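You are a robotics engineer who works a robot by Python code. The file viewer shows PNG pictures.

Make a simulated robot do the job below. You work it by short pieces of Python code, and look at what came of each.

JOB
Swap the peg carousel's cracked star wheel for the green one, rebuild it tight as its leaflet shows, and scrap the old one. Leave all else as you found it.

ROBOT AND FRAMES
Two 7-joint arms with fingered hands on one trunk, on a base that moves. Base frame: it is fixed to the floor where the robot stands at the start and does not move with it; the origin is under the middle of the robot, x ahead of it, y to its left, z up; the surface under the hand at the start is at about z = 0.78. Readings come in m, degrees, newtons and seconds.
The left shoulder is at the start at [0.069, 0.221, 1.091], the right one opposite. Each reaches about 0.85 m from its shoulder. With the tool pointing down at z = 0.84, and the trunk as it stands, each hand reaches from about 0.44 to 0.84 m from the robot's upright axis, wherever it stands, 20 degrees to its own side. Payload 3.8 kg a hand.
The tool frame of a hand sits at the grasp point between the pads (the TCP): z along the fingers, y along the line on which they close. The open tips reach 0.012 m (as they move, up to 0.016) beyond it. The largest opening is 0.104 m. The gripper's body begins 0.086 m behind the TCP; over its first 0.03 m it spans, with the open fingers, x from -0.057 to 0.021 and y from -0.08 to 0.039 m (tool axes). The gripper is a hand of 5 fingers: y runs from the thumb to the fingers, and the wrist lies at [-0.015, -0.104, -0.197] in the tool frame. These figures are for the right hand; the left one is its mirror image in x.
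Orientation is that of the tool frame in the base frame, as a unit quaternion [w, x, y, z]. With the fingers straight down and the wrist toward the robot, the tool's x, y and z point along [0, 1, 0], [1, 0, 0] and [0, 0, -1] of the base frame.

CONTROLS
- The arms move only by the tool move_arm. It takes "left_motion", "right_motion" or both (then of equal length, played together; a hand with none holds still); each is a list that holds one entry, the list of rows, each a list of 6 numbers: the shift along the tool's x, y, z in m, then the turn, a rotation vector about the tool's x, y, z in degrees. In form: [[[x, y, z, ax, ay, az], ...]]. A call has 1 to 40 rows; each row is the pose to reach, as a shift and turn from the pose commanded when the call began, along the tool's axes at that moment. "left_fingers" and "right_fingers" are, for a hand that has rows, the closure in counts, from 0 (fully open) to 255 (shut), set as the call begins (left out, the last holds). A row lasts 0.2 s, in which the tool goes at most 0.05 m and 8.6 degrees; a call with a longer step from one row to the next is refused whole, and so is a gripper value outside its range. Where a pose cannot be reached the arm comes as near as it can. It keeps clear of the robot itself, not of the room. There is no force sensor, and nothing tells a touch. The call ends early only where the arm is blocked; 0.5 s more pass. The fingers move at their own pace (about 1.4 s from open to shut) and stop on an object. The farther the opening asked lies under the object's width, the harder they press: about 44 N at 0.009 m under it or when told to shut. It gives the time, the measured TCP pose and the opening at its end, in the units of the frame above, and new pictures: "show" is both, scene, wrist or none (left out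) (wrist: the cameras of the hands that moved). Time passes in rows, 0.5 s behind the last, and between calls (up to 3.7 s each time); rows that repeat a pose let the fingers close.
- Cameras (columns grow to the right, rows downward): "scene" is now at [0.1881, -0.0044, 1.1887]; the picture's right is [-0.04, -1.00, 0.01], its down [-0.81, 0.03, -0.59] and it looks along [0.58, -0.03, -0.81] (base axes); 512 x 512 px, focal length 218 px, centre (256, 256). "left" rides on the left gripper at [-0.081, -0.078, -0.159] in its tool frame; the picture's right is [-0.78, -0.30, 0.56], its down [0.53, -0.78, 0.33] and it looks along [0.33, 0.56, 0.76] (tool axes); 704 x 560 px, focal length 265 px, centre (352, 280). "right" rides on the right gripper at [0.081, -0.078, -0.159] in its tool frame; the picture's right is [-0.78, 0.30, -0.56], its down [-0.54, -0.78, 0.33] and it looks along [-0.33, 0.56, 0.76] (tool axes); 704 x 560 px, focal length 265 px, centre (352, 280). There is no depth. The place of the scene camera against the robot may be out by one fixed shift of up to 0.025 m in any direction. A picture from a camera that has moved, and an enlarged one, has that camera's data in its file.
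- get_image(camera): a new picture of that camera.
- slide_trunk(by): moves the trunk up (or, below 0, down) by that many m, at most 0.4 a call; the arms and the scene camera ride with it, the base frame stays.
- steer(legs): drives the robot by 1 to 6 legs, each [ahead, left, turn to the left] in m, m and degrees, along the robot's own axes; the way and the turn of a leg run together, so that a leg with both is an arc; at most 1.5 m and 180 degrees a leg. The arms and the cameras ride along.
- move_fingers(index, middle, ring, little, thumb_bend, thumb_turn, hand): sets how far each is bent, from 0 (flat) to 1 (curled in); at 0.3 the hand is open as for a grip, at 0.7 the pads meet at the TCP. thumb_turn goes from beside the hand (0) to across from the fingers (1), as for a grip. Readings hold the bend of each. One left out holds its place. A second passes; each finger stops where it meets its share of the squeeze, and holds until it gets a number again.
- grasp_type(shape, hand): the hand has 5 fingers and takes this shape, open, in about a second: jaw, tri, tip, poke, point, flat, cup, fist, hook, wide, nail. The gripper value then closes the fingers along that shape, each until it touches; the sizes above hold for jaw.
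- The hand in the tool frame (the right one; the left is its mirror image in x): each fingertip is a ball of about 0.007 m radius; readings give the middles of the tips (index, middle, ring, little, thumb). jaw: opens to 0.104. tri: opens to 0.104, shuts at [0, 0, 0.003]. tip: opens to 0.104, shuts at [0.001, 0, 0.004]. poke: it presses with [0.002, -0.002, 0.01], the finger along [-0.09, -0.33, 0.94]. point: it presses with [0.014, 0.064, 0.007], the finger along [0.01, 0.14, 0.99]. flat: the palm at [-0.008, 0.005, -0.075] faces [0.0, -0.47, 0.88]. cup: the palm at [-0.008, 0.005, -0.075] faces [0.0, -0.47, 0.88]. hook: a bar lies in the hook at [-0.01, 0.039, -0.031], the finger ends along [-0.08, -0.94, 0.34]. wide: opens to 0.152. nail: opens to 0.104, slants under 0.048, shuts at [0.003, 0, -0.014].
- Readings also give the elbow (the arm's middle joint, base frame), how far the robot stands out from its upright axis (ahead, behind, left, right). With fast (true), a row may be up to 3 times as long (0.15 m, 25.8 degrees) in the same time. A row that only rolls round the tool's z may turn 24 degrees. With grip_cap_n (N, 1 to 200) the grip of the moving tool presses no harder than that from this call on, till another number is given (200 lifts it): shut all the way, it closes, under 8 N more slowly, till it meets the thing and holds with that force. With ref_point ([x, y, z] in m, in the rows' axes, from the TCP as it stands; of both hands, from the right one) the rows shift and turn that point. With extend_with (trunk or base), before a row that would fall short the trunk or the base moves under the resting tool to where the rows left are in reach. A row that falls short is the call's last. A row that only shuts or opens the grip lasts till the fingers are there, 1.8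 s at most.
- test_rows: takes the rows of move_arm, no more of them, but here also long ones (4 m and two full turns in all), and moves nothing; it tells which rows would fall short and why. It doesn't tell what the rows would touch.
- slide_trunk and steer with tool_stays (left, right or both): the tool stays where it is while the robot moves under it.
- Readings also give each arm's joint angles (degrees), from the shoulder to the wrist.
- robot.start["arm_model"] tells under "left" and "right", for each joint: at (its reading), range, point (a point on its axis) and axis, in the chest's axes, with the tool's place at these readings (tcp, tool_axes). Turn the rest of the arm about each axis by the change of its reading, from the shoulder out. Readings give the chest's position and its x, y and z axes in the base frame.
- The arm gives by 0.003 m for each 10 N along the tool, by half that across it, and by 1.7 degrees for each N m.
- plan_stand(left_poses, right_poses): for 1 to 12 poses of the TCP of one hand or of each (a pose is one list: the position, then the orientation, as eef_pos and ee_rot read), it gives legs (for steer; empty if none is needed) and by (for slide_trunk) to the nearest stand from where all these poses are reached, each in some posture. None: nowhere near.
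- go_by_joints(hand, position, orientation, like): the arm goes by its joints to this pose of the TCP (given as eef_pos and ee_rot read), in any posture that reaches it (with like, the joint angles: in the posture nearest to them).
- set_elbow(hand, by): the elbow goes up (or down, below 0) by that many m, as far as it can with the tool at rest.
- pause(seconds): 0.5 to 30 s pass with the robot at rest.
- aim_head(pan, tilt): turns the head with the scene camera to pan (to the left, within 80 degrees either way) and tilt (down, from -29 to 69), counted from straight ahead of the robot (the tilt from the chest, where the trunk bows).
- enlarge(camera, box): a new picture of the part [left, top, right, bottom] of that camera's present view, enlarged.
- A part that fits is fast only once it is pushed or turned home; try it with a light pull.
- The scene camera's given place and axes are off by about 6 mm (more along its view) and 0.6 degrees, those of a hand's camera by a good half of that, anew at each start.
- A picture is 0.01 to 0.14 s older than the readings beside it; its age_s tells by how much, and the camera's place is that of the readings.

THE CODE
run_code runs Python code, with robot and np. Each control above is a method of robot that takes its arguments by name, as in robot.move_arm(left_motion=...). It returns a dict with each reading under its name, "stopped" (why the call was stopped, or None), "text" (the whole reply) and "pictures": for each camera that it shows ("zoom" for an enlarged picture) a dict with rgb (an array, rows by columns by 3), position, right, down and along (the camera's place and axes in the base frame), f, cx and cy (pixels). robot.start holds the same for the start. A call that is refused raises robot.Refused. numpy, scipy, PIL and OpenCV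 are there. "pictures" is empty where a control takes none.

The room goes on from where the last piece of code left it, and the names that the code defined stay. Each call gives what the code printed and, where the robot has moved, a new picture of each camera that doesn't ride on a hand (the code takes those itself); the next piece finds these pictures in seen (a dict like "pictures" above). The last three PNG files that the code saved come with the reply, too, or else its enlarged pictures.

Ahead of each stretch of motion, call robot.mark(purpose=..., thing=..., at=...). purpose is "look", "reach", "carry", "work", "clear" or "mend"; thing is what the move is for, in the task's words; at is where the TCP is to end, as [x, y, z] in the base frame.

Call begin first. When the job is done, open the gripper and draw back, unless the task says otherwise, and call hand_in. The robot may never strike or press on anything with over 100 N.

Request:
begin()

```text
The code runs in /workdir/runs/start0.
time_s: 0.0
left_eef_pos: [0.4647, 0.1964, 1.1143]
left_ee_rot: [0.0, 0.708, 0.707, -0.001]
left_finger_gap: 0.1035
left_shape: jaw
left_bend: [0.3, 0.3, 0.3, 0.3, 0.3, 0.97]
left_fingertips: [[-0.0061, 0.0582, 0.0027], [0.0109, 0.0588, 0.0041], [0.0283, 0.0602, 0.0002], [0.0427, 0.0568, -0.0195], [0.0004, -0.0586, 0.0016]]
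left_joint angles: [92.9, 49.5, -37.1, 119.5, 70.9, -115.2, 52.2]
left_elbow: [0.2752, 0.4331, 1.0837]
right_eef_pos: [0.5122, -0.217, 1.1077]
right_ee_rot: [0.001, 0.708, 0.707, 0.0]
right_finger_gap: 0.1037
right_shape: jaw
right_bend: [0.3, 0.3, 0.3, 0.3, 0.3, 0.97]
right_fingertips: [[0.0056, 0.058, 0.0029], [-0.011, 0.0589, 0.0033], [-0.0282, 0.0594, 0.0002], [-0.0434, 0.0565, -0.0189], [-0.0006, -0.0592, 0.0022]]
right_joint angles: [92.8, 49.8, -40.2, 110.9, -113.2, 109.3, -135.5]
right_elbow: [0.2725, -0.4351, 1.0823]
trunk travel left (down, up): [-0.175, 0.281]
robot x, y, heading: [-0.0009, 0.0016, -0.1]
stands out: [0.589, 0.324, 0.511, 0.512]
chest position: [0.0298, -0.0006, 1.0983]
chest axes: [[0.9785, 0.0, -0.2062], [0.0, 1.0, 0.0], [0.2062, 0.0, 0.9785]]
head pan, tilt: [-2.4, 42.3]
at 0 s; pictures: scene
```

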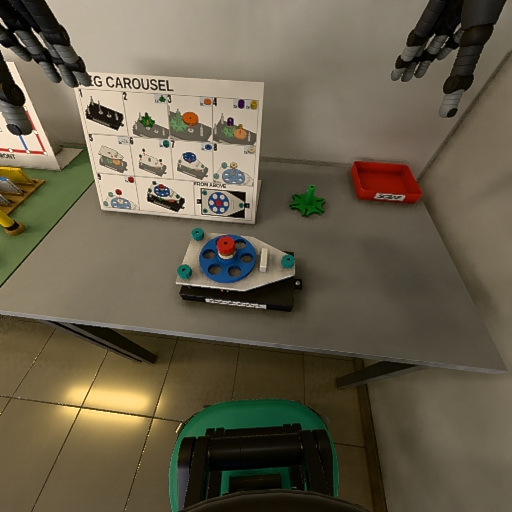

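```python
from PIL import Image
import json
print(robot.start.keys())
print(robot.start["arm_model"])
p=robot.start["pictures"]["scene"]
print({k:v for k,v in p.items() if k!='rgb'})
r=robot.enlarge(camera="scene", box=[70,60,270,235])
print(r['text'])
z=r['pictures']['zoom']; print(z['rgb'].shape)
Image.fromarray(z['rgb']).save('leaf.png')
r=robot.enlarge(camera="scene", box=[165,200,315,330])
Image.fromarray(r['pictures']['zoom']['rgb']).save('car.png')
r=robot.enlarge(camera="scene", box=[280,140,440,240])
Image.fromarray(r['pictures']['zoom']['rgb']).save('bin.png')
```

```text
dict_keys(['stopped', 'text', 'time_s', 'left_eef_pos', 'left_ee_rot', 'left_finger_gap', 'left_shape', 'left_bend', 'left_fingertips', 'left_joint angles', 'left_elbow', 'right_eef_pos', 'right_ee_rot', 'right_finger_gap', 'right_shape', 'right_bend', 'right_fingertips', 'right_joint angles', 'right_elbow', 'trunk travel left (down, up)', 'robot x, y, heading', 'stands out', 'chest position', 'chest axes', 'head pan, tilt', 'pictures', 'arm_model'])
{'left': {'at': [92.91, 49.54, -37.09, 119.47, 70.94, -115.15, 52.21], 'range': [[-66.0, 170.0], [-23.0, 147.0], [-147.0, 147.0], [2.0, 144.0], [-164.0, 164.0], [-115.0, 115.0], [-172.0, 172.0]], 'point': [[0.0396, 0.1521, 0.0002], [0.0396, 0.2211, 0.0002], [0.0964, 0.2878, 0.0031], [0.2412, 0.4317, 0.0341], [0.2687, 0.3706, 0.1201], [0.2786, 0.2111, 0.2757], [0.3201, 0.2111, 0.2396]], 'axis': [[0.0, -1.0, 0.0], [-0.051, 0.0, 0.9987], [-0.648, -0.7609, -0.0331], [0.6369, -0.5176, -0.5713], [-0.0447, 0.7151, -0.6976], [-0.5195, -0.6131, -0.5952], [-0.7534, 0.0, 0.6576]], 'slides': [False, False, False, False, False, False, False], 'tcp': [0.4215, 0.1961, 0.1042], 'tool_axes': [[-0.0003, 1.0, -0.0003], [0.9786, 0.0003, 0.2059], [0.2059, -0.0003, -0.9786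]]}, 'right': {'at': [92.79, 49.78, -40.15, 110.92, -113.2, 109.27, -135.52], 'range': [[-66.0, 170.0], [-23.0, 147.0], [-147.0, 147.0], [2.0, 144.0], [-164.0, 164.0], [-115.0, 115.0], [-172.0, 172.0]], 'point': [[0.0396, -0.1521, 0.0002], [0.0396, -0.2211, 0.0002], [0.0961, -0.288, 0.003], [0.2414, -0.4318, 0.0327], [0.2844, -0.379, 0.1179], [0.3277, -0.2315, 0.2795], [0.3691, -0.2315, 0.2433]], 'axis': [[0.0, -1.0, 0.0], [0.049, 0.0, -0.9988], [0.6449, -0.7636, 0.0316], [-0.6145, -0.4935, 0.6155], [0.1941, 0.6616, 0.7243], [-0.4608, 0.7133, -0.5281], [0.7534, -0.0001, -0.6575]], 'slides': [False, False, False, False, False, False, False], 'tcp': [0.4705, -0.2165, 0.108], 'tool_axes': [[-0.0001, 1.0, -0.0003], [0.9786, 0.0002, 0.206], [0.206, -0.0003, -0.9786]]}}
{'position': array([ 0.1881, -0.0044,  1.1887]), 'right': array([-0.0407, -0.9991,  0.0086]), 'down': array([-0.8102,  0.028 , -0.5855]), 'along': array([ 0.5847, -0.0308, -0.8107]), 'f': 217.7, 'cx': 256.0, 'cy': 256.0, 'age_s': 0.065}
2.56 times; it has an f, cx and cy of its own
(512, 512, 3)
at 0 s; pictures: leaf.png, car.png, bin.png
```

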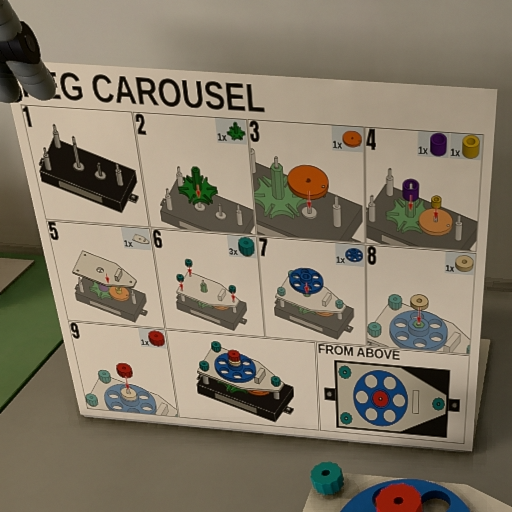

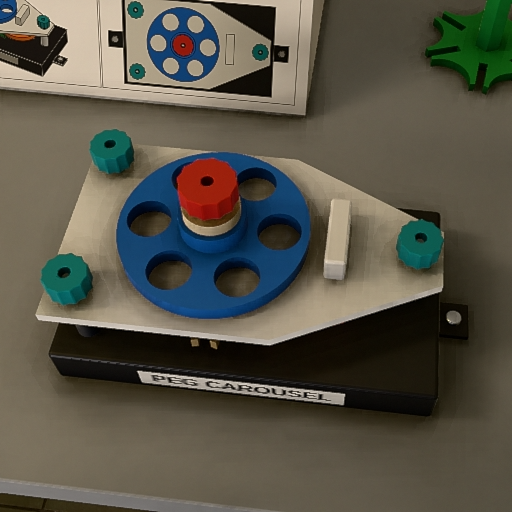

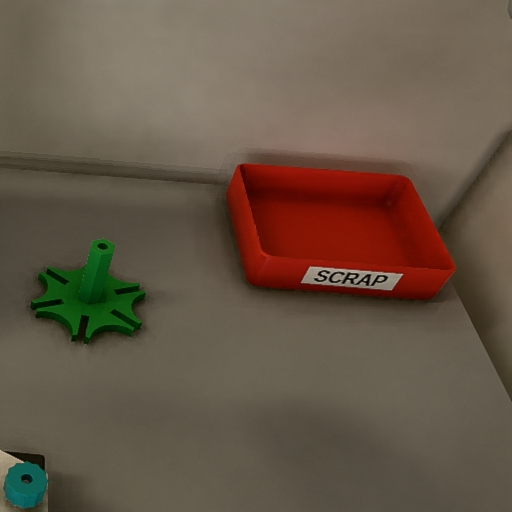

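```python
def zoom(cam,box,name=None,up=1):
    r=robot.enlarge(camera=cam, box=[int(b) for b in box])
    z=r['pictures']['zoom']
    if name:
        im=Image.fromarray(z['rgb'])
        if up!=1: im=im.resize((int(im.width*up),int(im.height*up)),Image.BICUBIC)
        im.save(name)
    return z
zoom('scene',[78,85,173,180],'a.png',2)
zoom('scene',[168,90,263,185],'b.png',2)
zoom('scene',[90,135,185,230],'c.png',2)
```

```text
at 0 s; pictures: a.png, b.png, c.png
```

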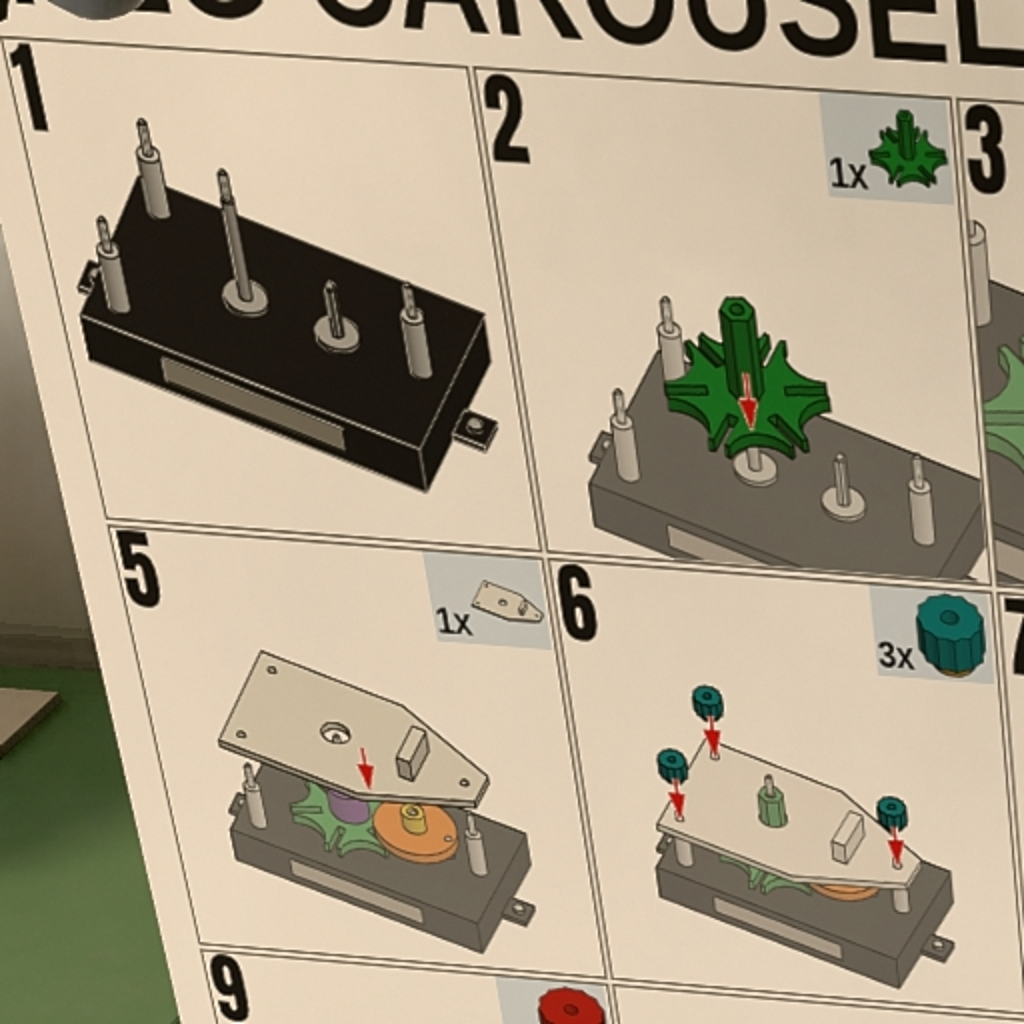

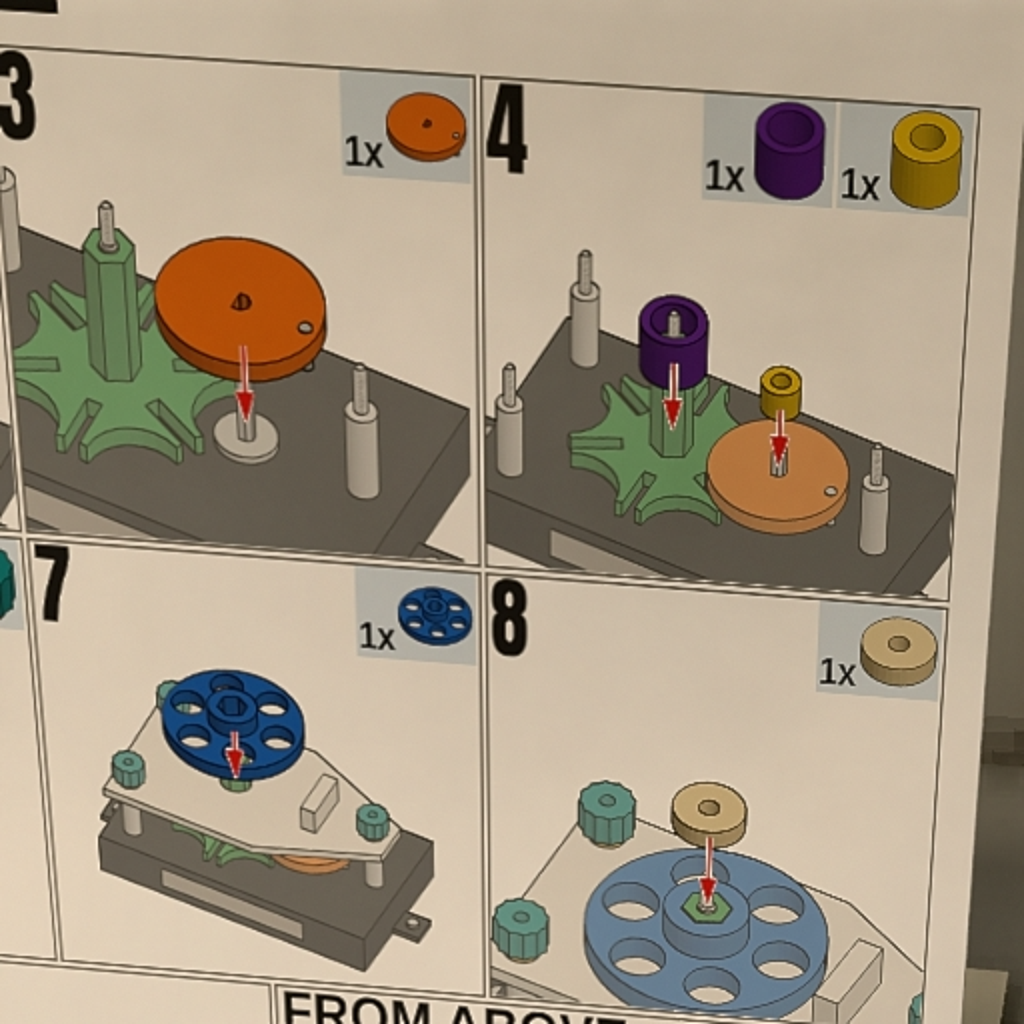

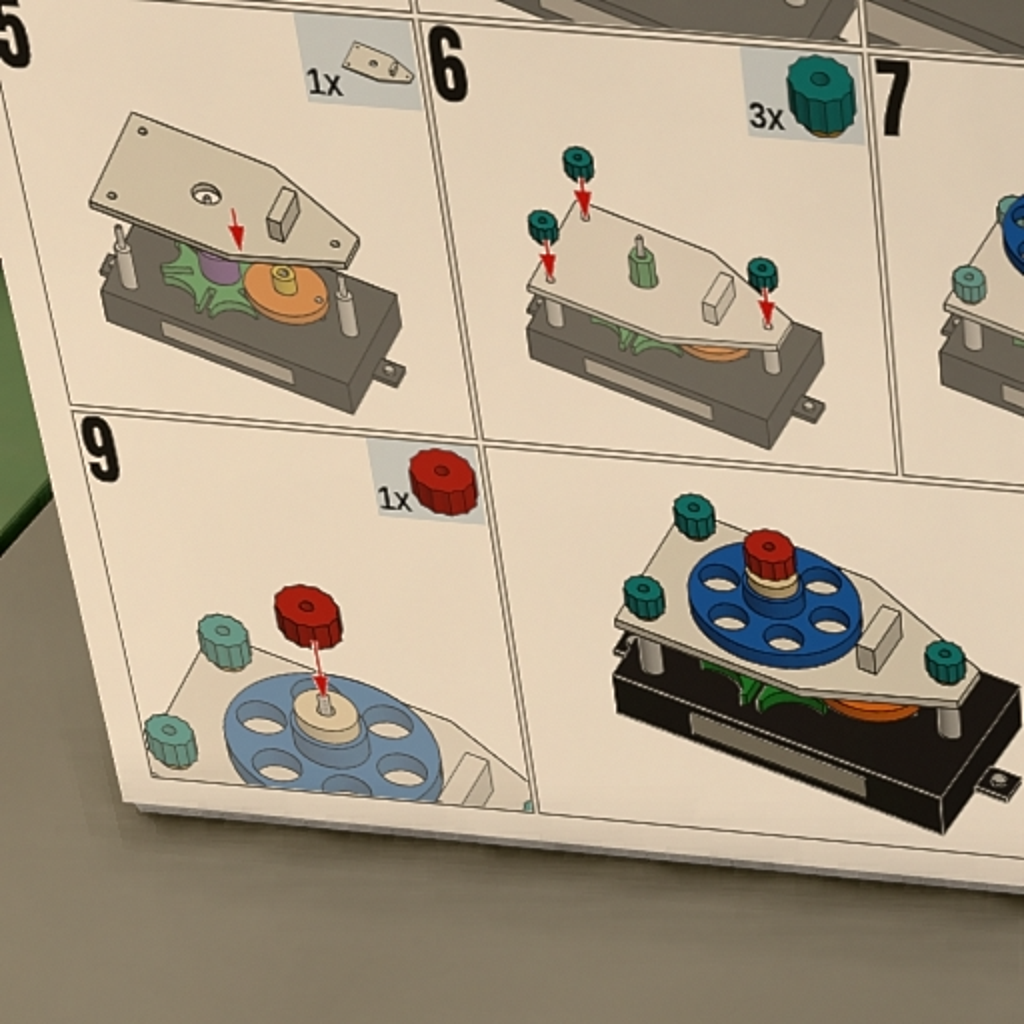

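```python
zoom('scene',[168,135,263,230],'a.png',2)
for c in ['left','right']:
    r=robot.get_image(camera=c)
    p=r['pictures'][c]
    print({k:v for k,v in p.items() if k!='rgb'})
    Image.fromarray(p['rgb']).save(c+'.png')
```

```text
{'position': array([0.3849, 0.1154, 1.2727]), 'right': array([-0.2959, -0.7772, -0.5554]), 'down': array([-0.7776,  0.5338, -0.3326]), 'along': array([ 0.5549,  0.3335, -0.7622]), 'f': 265.3, 'cx': 352.0, 'cy': 280.0, 'age_s': 0.094}
{'position': array([ 0.4337, -0.135 ,  1.2664]), 'right': array([ 0.2959, -0.7758,  0.5573]), 'down': array([-0.7766, -0.5351, -0.3325]), 'along': array([ 0.5562, -0.3345, -0.7608]), 'f': 265.3, 'cx': 352.0, 'cy': 280.0, 'age_s': 0.079}
at 0 s; pictures: a.png, left.png, right.png
```

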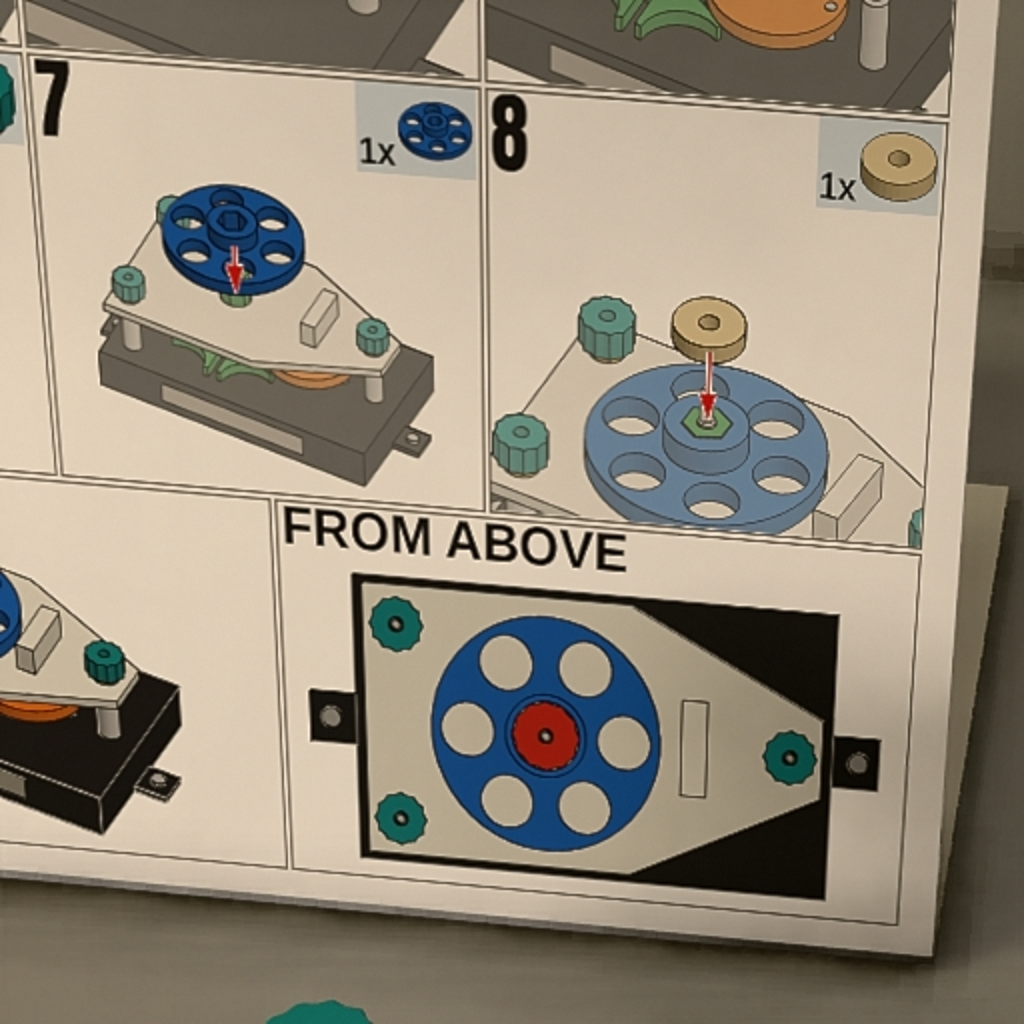

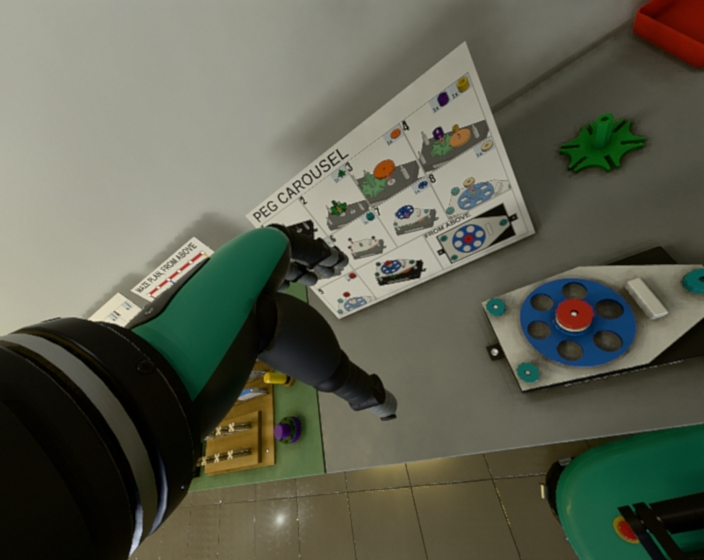

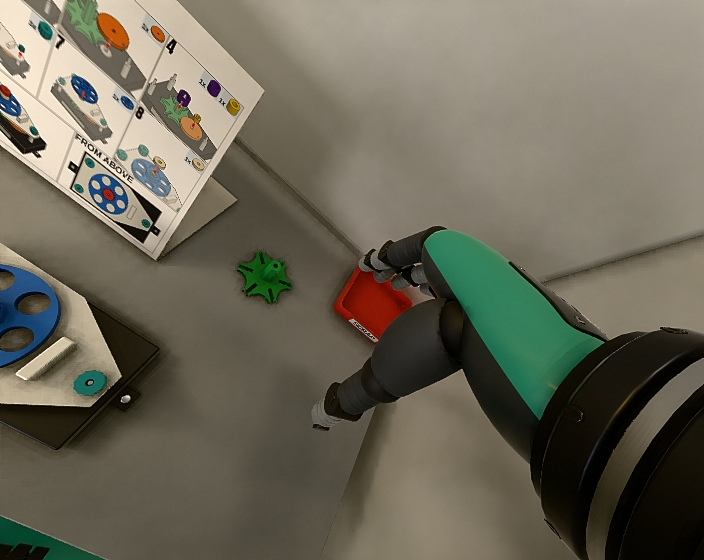

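```python
import pickle, cv2
from scipy.spatial.transform import Rotation as Rot
from scipy.optimize import least_squares
PICS={}
def zoom(cam,box,name=None,up=2,key=None):
    r=robot.enlarge(camera=cam, box=[int(round(b)) for b in box])
    z=r['pictures']['zoom']; z['cam']=cam; z['up']=up
    if name:
        im=Image.fromarray(z['rgb'])
        if up!=1: im=im.resize((int(im.width*up),int(im.height*up)),Image.BICUBIC)
        im.save(name+'.png')
        PICS[key or name]=z
    return z
a=zoom('scene',[168,200,308,340],'s0')
b=zoom('left',[475,220,704,420],'l0')
c=zoom('right',[0,230,200,460],'r0')
for z in (a,b,c): print({k:v for k,v in z.items() if k!='rgb'}, z['rgb'].shape)
```

```text
{'position': array([ 0.1881, -0.0044,  1.1887]), 'right': array([-0.0407, -0.9991,  0.0086]), 'down': array([-0.8102,  0.028 , -0.5855]), 'along': array([ 0.5847, -0.0308, -0.8107]), 'f': 796.3, 'cx': 321.8, 'cy': 204.8, 'age_s': 0.065, 'cam': 'scene', 'up': 2} (512, 512, 3)
{'position': array([0.3849, 0.1154, 1.2727]), 'right': array([-0.2959, -0.7772, -0.5554]), 'down': array([-0.7776,  0.5338, -0.3326]), 'along': array([ 0.5549,  0.3335, -0.7622]), 'f': 742.7, 'cx': -281.6, 'cy': 168.0, 'age_s': 0.094, 'cam': 'left', 'up': 2} (560, 704, 3)
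{'position': array([ 0.4337, -0.135 ,  1.2664]), 'right': array([ 0.2959, -0.7758,  0.5573]), 'down': array([-0.7766, -0.5351, -0.3325]), 'along': array([ 0.5562, -0.3345, -0.7608]), 'f': 645.9, 'cx': 857.0, 'cy': 121.7, 'age_s': 0.079, 'cam': 'right', 'up': 2} (560, 704, 3)
at 0 s; pictures: s0.png, l0.png, r0.png
```

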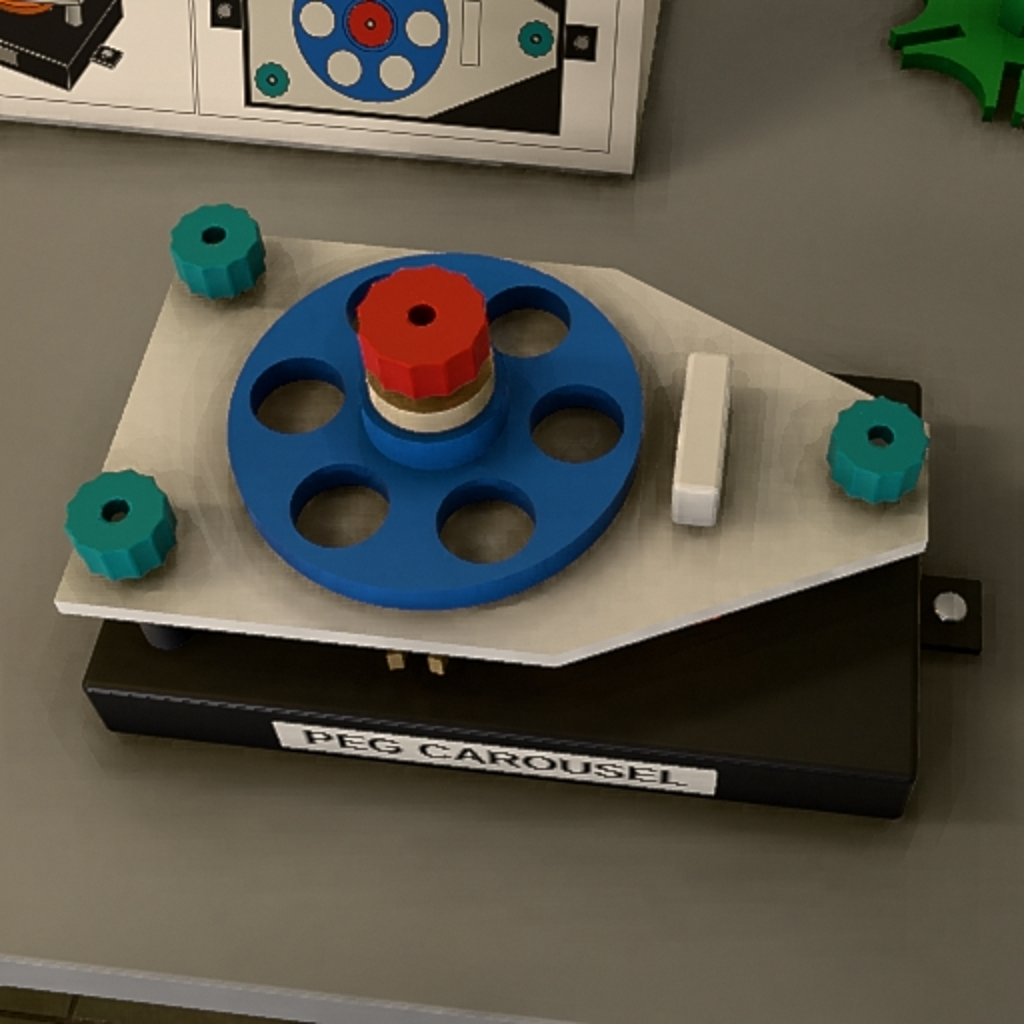

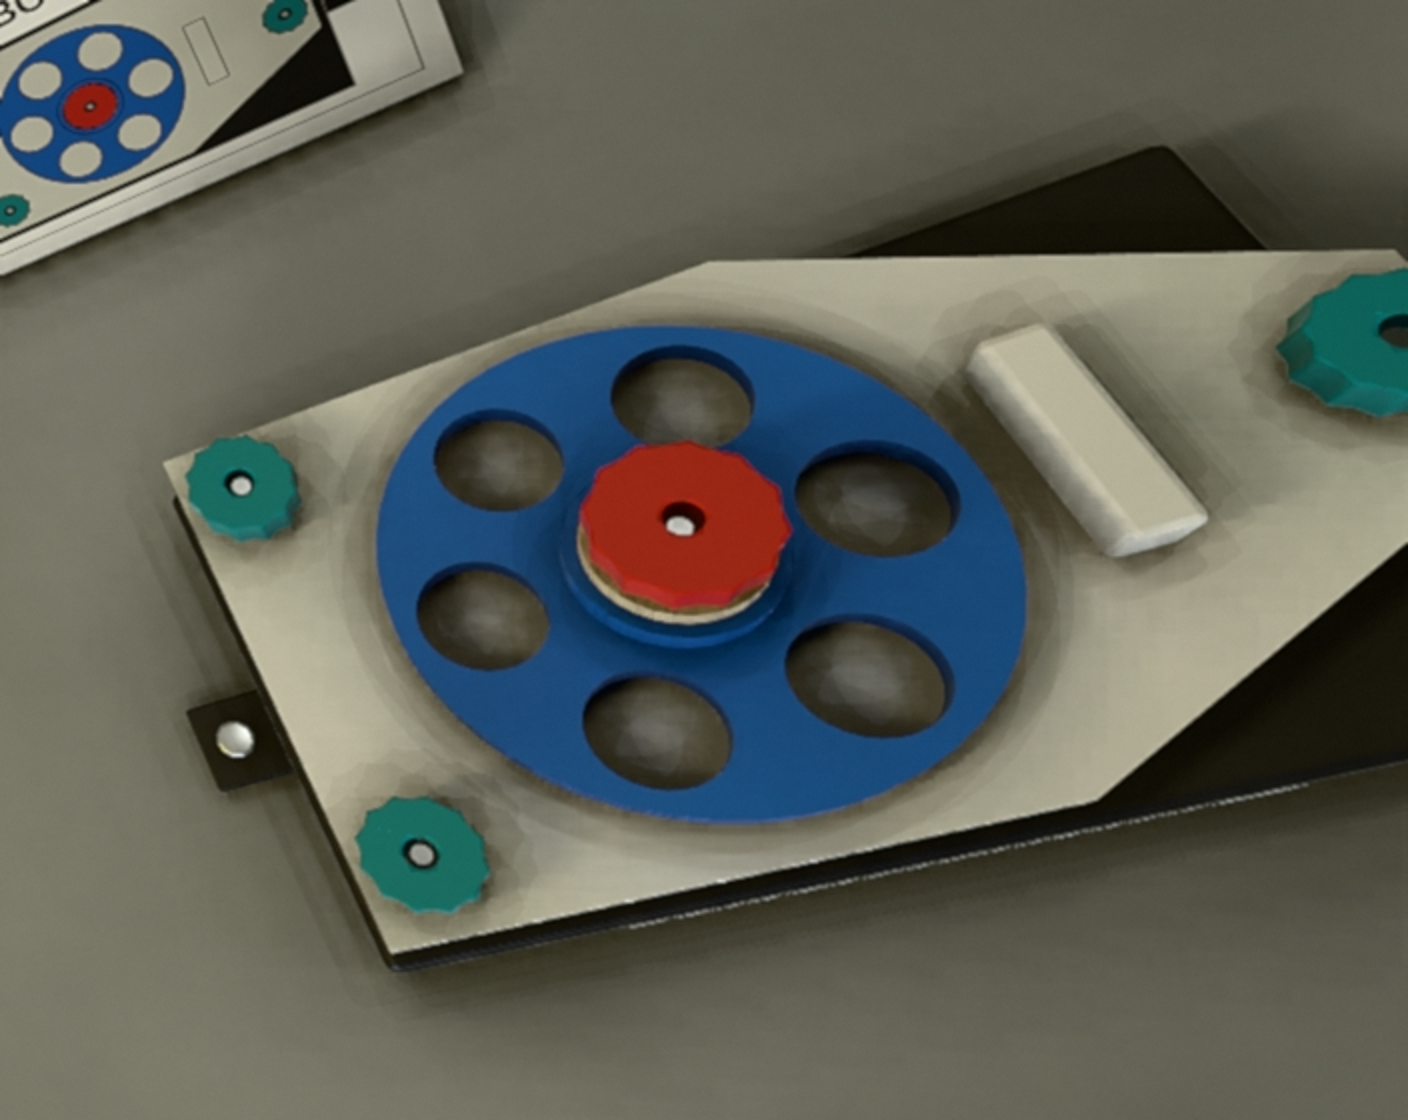

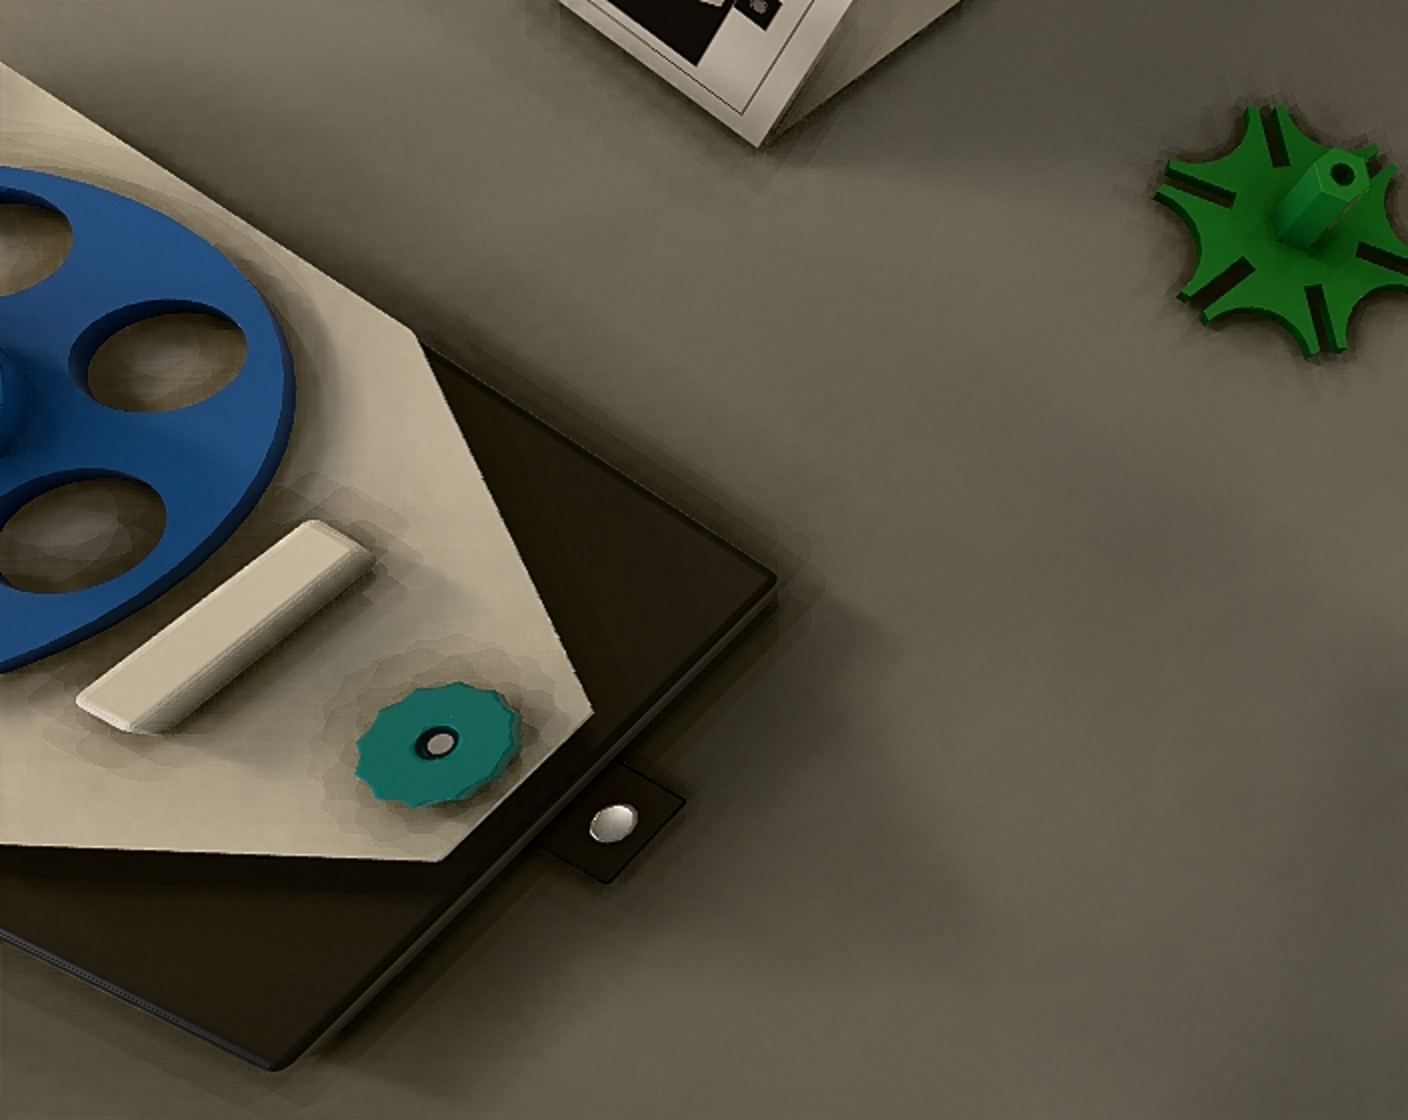

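```python
np.set_printoptions(precision=4,suppress=True,linewidth=150)
def ray(z,uv):
    u,v=np.array(uv,float)/z.get('up',1)
    d=z['along']+z['right']*(u-z['cx'])/z['f']+z['down']*(v-z['cy'])/z['f']
    return np.array(z['position']),d/np.linalg.norm(d)
def proj(z,P):
    d=np.asarray(P)-z['position']
    w=d@z['along']
    return np.stack([z['cx']+z['f']*(d@z['right'])/w, z['cy']+z['f']*(d@z['down'])/w],-1)*z.get('up',1)
def tri(obs):
    A=np.zeros((3,3));b=np.zeros(3);rs=[]
    for k,uv in obs:
        z=PICS[k] if isinstance(k,str) else k
        o,d=ray(z,uv);M=np.eye(3)-np.outer(d,d);A+=M;b+=M@o;rs.append((o,M))
    P=np.linalg.solve(A,b)
    return P,[round(float(np.linalg.norm(M@(P-o)))*1000,1) for o,M in rs]
def onz(k,uv,h):
    z=PICS[k] if isinstance(k,str) else k
    o,d=ray(z,uv);return o+d*(h-o[2])/d[2]
OBS={
'pFL':[('s0',(55,601)),('l0',(393,953))],
'pFM':[('s0',(560,655)),('l0',(1098,799))],
'pBM':[('s0',(617,268)),('l0',(708,262)),('r0',(414,331))],
'pBT':[('l0',(1395,250)),('r0',(594,712))],
'pFT':[('s0',(927,541)),('r0',(440,860))],
'nBL':[('s0',(213,235)),('l0',(239,483))],
'nFL':[('s0',(115,510)),('l0',(421,853))],
'nR':[('s0',(880,434)),('r0',(437,742))],
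'nRed':[('s0',(422,315)),('l0',(682,518))],
'scR':[('s0',(950,605)),('r0',(613,823))],
'leaf':[('s0',(633,174)),('l0',(462,72)),('r0',(757,147))],
}
for k,o in OBS.items(): print(k,*tri(o))
print(tri(OBS['pBM'][1:]),tri(OBS['leaf'][1:]))
a=zoom('scene',[280,172,340,232],'s1')
b=zoom('left',[545,95,665,190],'l1')
c=zoom('right',[215,235,320,320],'r1')
```

```text
pFL [0.3988 0.1367 0.8195] [1.8, 1.8]
pFM [0.3784 0.0046 0.8195] [1.9, 1.9]
pBM [ 0.5005 -0.0095  0.8366] [6.2, 6.3, 5.4]
pBT [ 0.4419 -0.0907  0.8527] [2.8, 2.8]
pFT [ 0.4008 -0.0866  0.8345] [3.5, 3.5]
nBL [0.5098 0.1042 0.8384] [2.4, 2.4]
nFL [0.4146 0.1186 0.8383] [2.0, 2.0]
nR [ 0.4216 -0.074   0.8544] [4.0, 4.0]
nRed [0.4509 0.0374 0.8706] [2.2, 2.2]
scR [ 0.4165 -0.1064  0.7699] [2.8, 2.8]
leaf [ 0.6053 -0.0189  0.7685] [6.3, 6.7, 5.2]
(array([ 0.4995, -0.0082,  0.8527]), [2.5, 2.5]) (array([ 0.6006, -0.0177,  0.7879]), [2.3, 2.3])
at 0 s; pictures: s1.png, l1.png, r1.png
```

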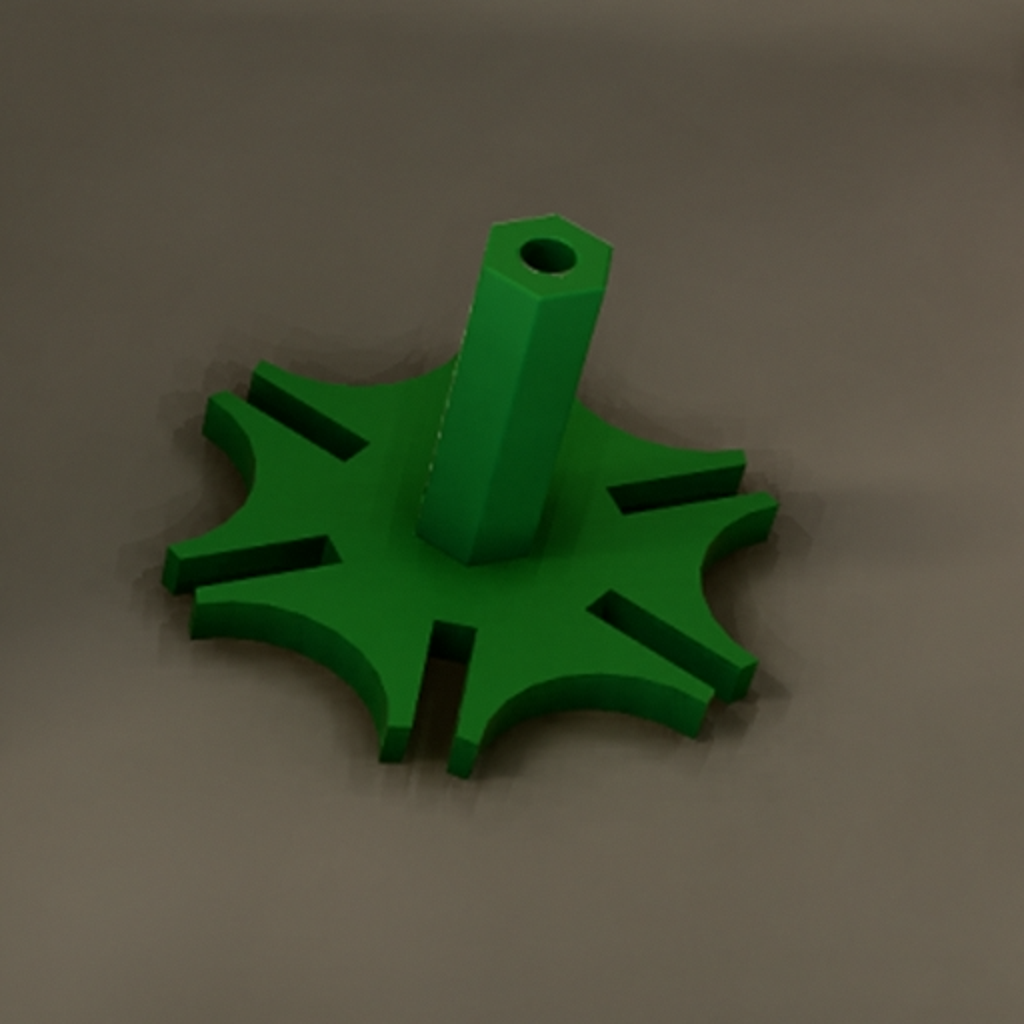

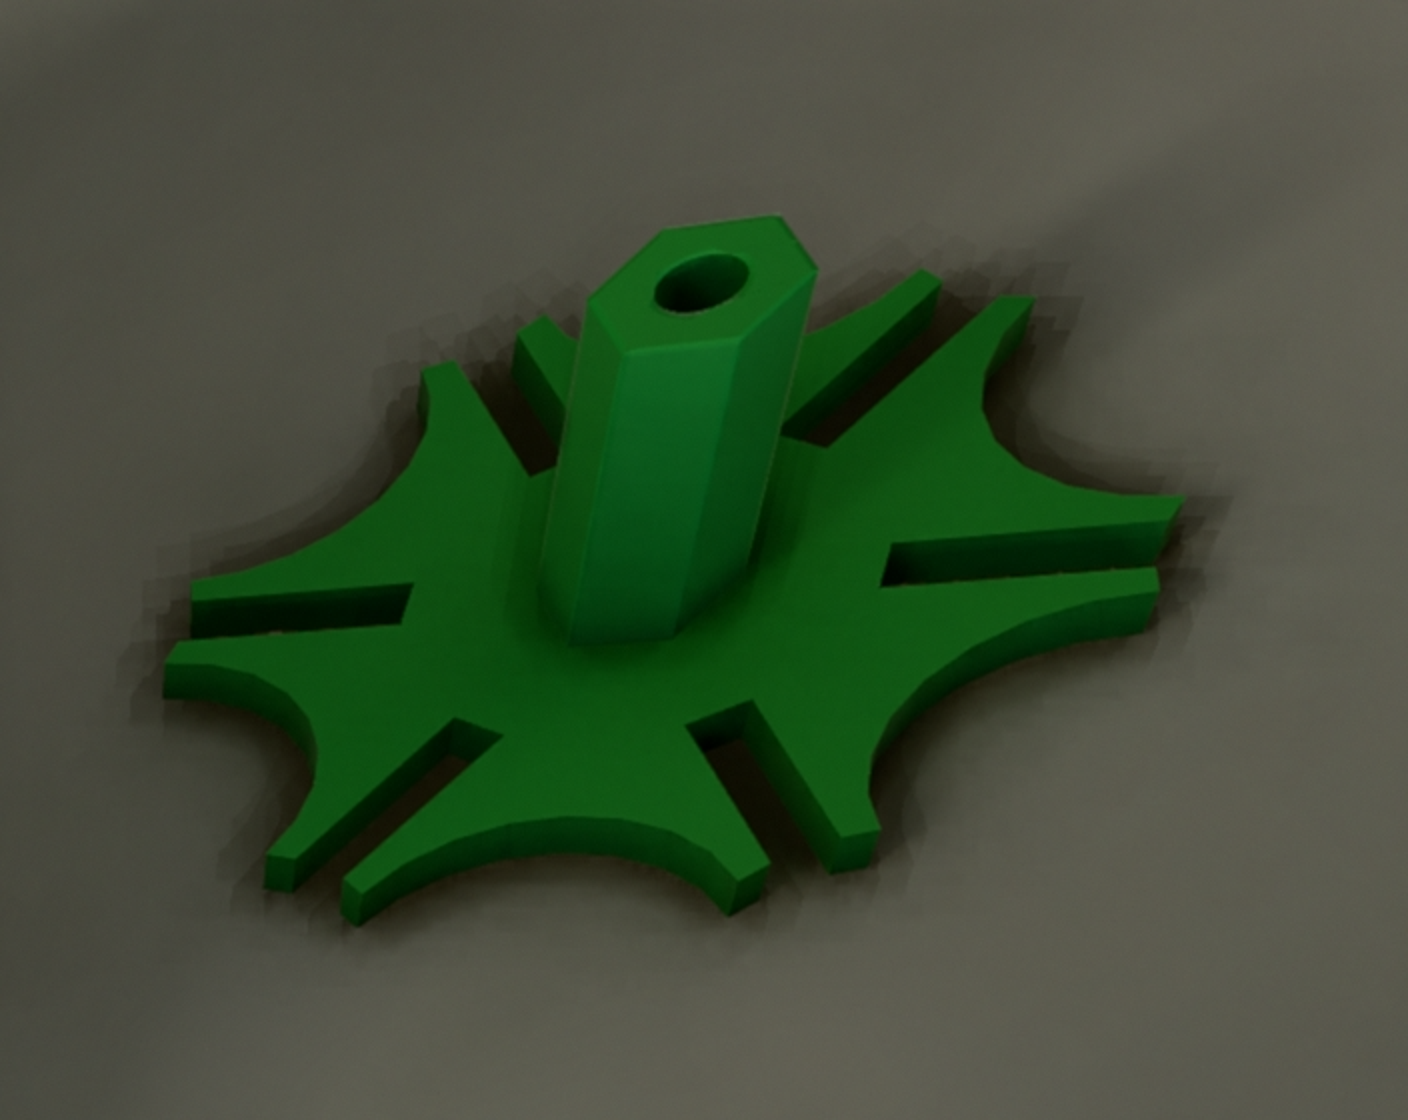

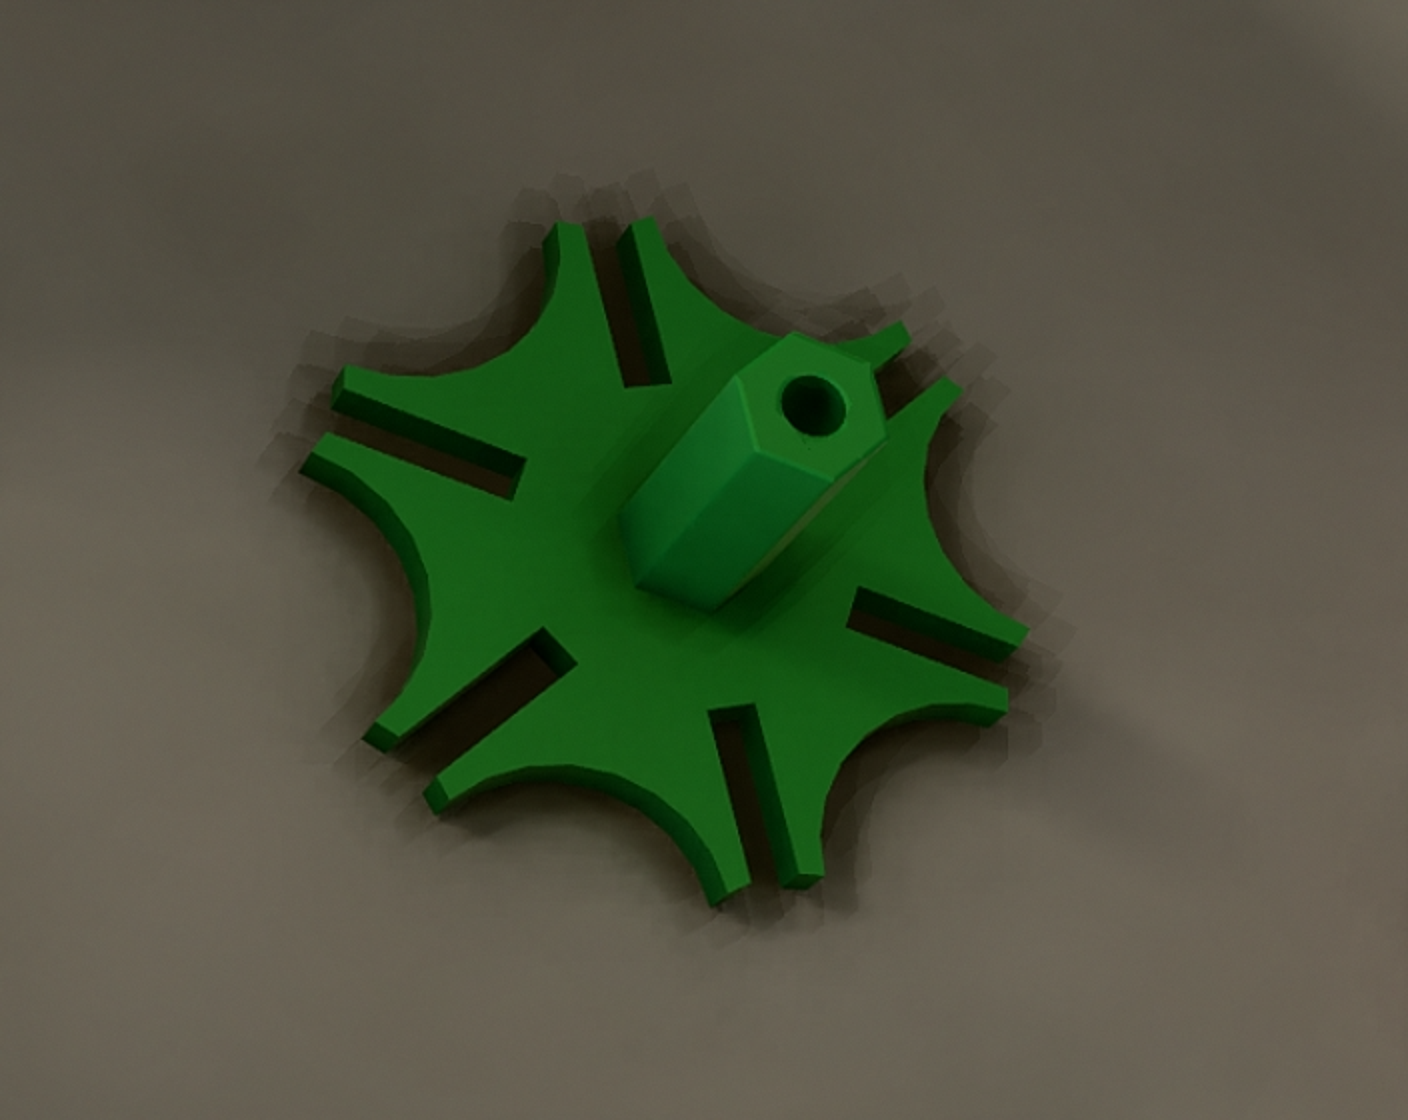

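```python
OBS.update({
'gTop':[('s1',(548,255)),('l1',(702,282)),('r1',(813,405))],
# slot inner corners on the top face of the green wheel
'g1':[('s1',(433,620)),('l1',(686,724)),('r1',(543,627))],
'g2':[('s1',(476,628)),('l1',(753,699)),('r1',(577,663))],
'g3':[('s1',(327,535)),('l1',(455,717)),('r1',(527,458))],
'g4':[('s1',(343,561)),('l1',(503,735)),('r1',(513,500))],
'g5':[('s1',(370,443)),('l1',(414,582)),('r1',(671,383))],
'g6':[('s1',(345,461)),('l1',(402,623)),('r1',(625,387))],
'g7':[('s1',(586,608)),('l1',(880,587)),('r1',(708,711))],
'g8':[('s1',(610,590)),('l1',(892,543)),('r1',(755,703))],
})
for k in OBS:
    if k[0]=='g': print(k,*tri(OBS[k]), *tri(OBS[k][1:]))
AM=robot.start['arm_model']
def fk(hand,q,chest_p,chest_R):
    m=AM[hand]; R=np.eye(3); t=np.zeros(3); pts=[]
    for i in range(7):
        a=np.array(m['axis'][i]);p=np.array(m['point'][i])
        pts.append(R@p+t)
        Ri=Rot.from_rotvec(a/np.linalg.norm(a)*np.radians(q[i]-m['at'][i])).as_matrix()
        t=R@(p-Ri@p)+t; R=R@Ri
    T=np.array(m['tool_axes']).T
    return chest_p+chest_R@(R@np.array(m['tcp'])+t), chest_R@R@T, [chest_p+chest_R@p for p in pts]
S=robot.start
cp=np.array(S['chest position']); cR=np.array(S['chest axes']).T
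print(fk('right',S['right_joint angles'],cp,cR))
zoom('scene',[380,0,512,132],'a')
zoom('right',[290,230,460,450],'b')
```

```text
gTop [ 0.6858 -0.1801  0.8229] [5.8, 6.9, 4.4] [ 0.6772 -0.1736  0.8419] [2.1, 2.1]
g1 [ 0.6613 -0.1683  0.7684] [5.5, 7.1, 4.1] [ 0.6539 -0.1627  0.7888] [2.4, 2.4]
g2 [ 0.659  -0.1751  0.7685] [5.5, 7.1, 4.1] [ 0.6516 -0.1692  0.789 ] [2.3, 2.3]
g3 [ 0.6831 -0.1536  0.7685] [5.6, 7.0, 4.3] [ 0.675  -0.1484  0.7888] [2.2, 2.2]
g4 [ 0.6761 -0.1551  0.7686] [5.5, 6.9, 4.2] [ 0.6684 -0.1499  0.7885] [2.2, 2.2]
g5 [ 0.7068 -0.165   0.7685] [5.6, 7.0, 4.2] [ 0.6977 -0.1594  0.7889] [2.3, 2.3]
g6 [ 0.7017 -0.1597  0.7688] [5.6, 6.9, 4.2] [ 0.693  -0.1543  0.789 ] [2.2, 2.2]
g7 [ 0.6635 -0.1948  0.7681] [5.3, 7.1, 3.9] [ 0.6559 -0.1882  0.7885] [2.4, 2.4]
g8 [ 0.6688 -0.2002  0.7674] [5.5, 7.2, 4.0] [ 0.6608 -0.1934  0.7883] [2.4, 2.4]
(array([ 0.5125, -0.2173,  1.1067]), array([[ 0.0008,  1.    , -0.0013],
       [ 1.    , -0.0008, -0.0008],
       [-0.0008, -0.0013, -1.    ]]), [array([ 0.0686, -0.1527,  1.0903]), array([ 0.0686, -0.2217,  1.0903]), array([ 0.1244, -0.2886,  1.0814]), array([ 0.2727, -0.4325,  1.0805]), array([ 0.3324, -0.3797,  1.155 ]), array([ 0.4083, -0.2321,  1.3041]), array([ 0.4413, -0.2322,  1.2601])])
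at 0 s; pictures: a.png, b.png
```

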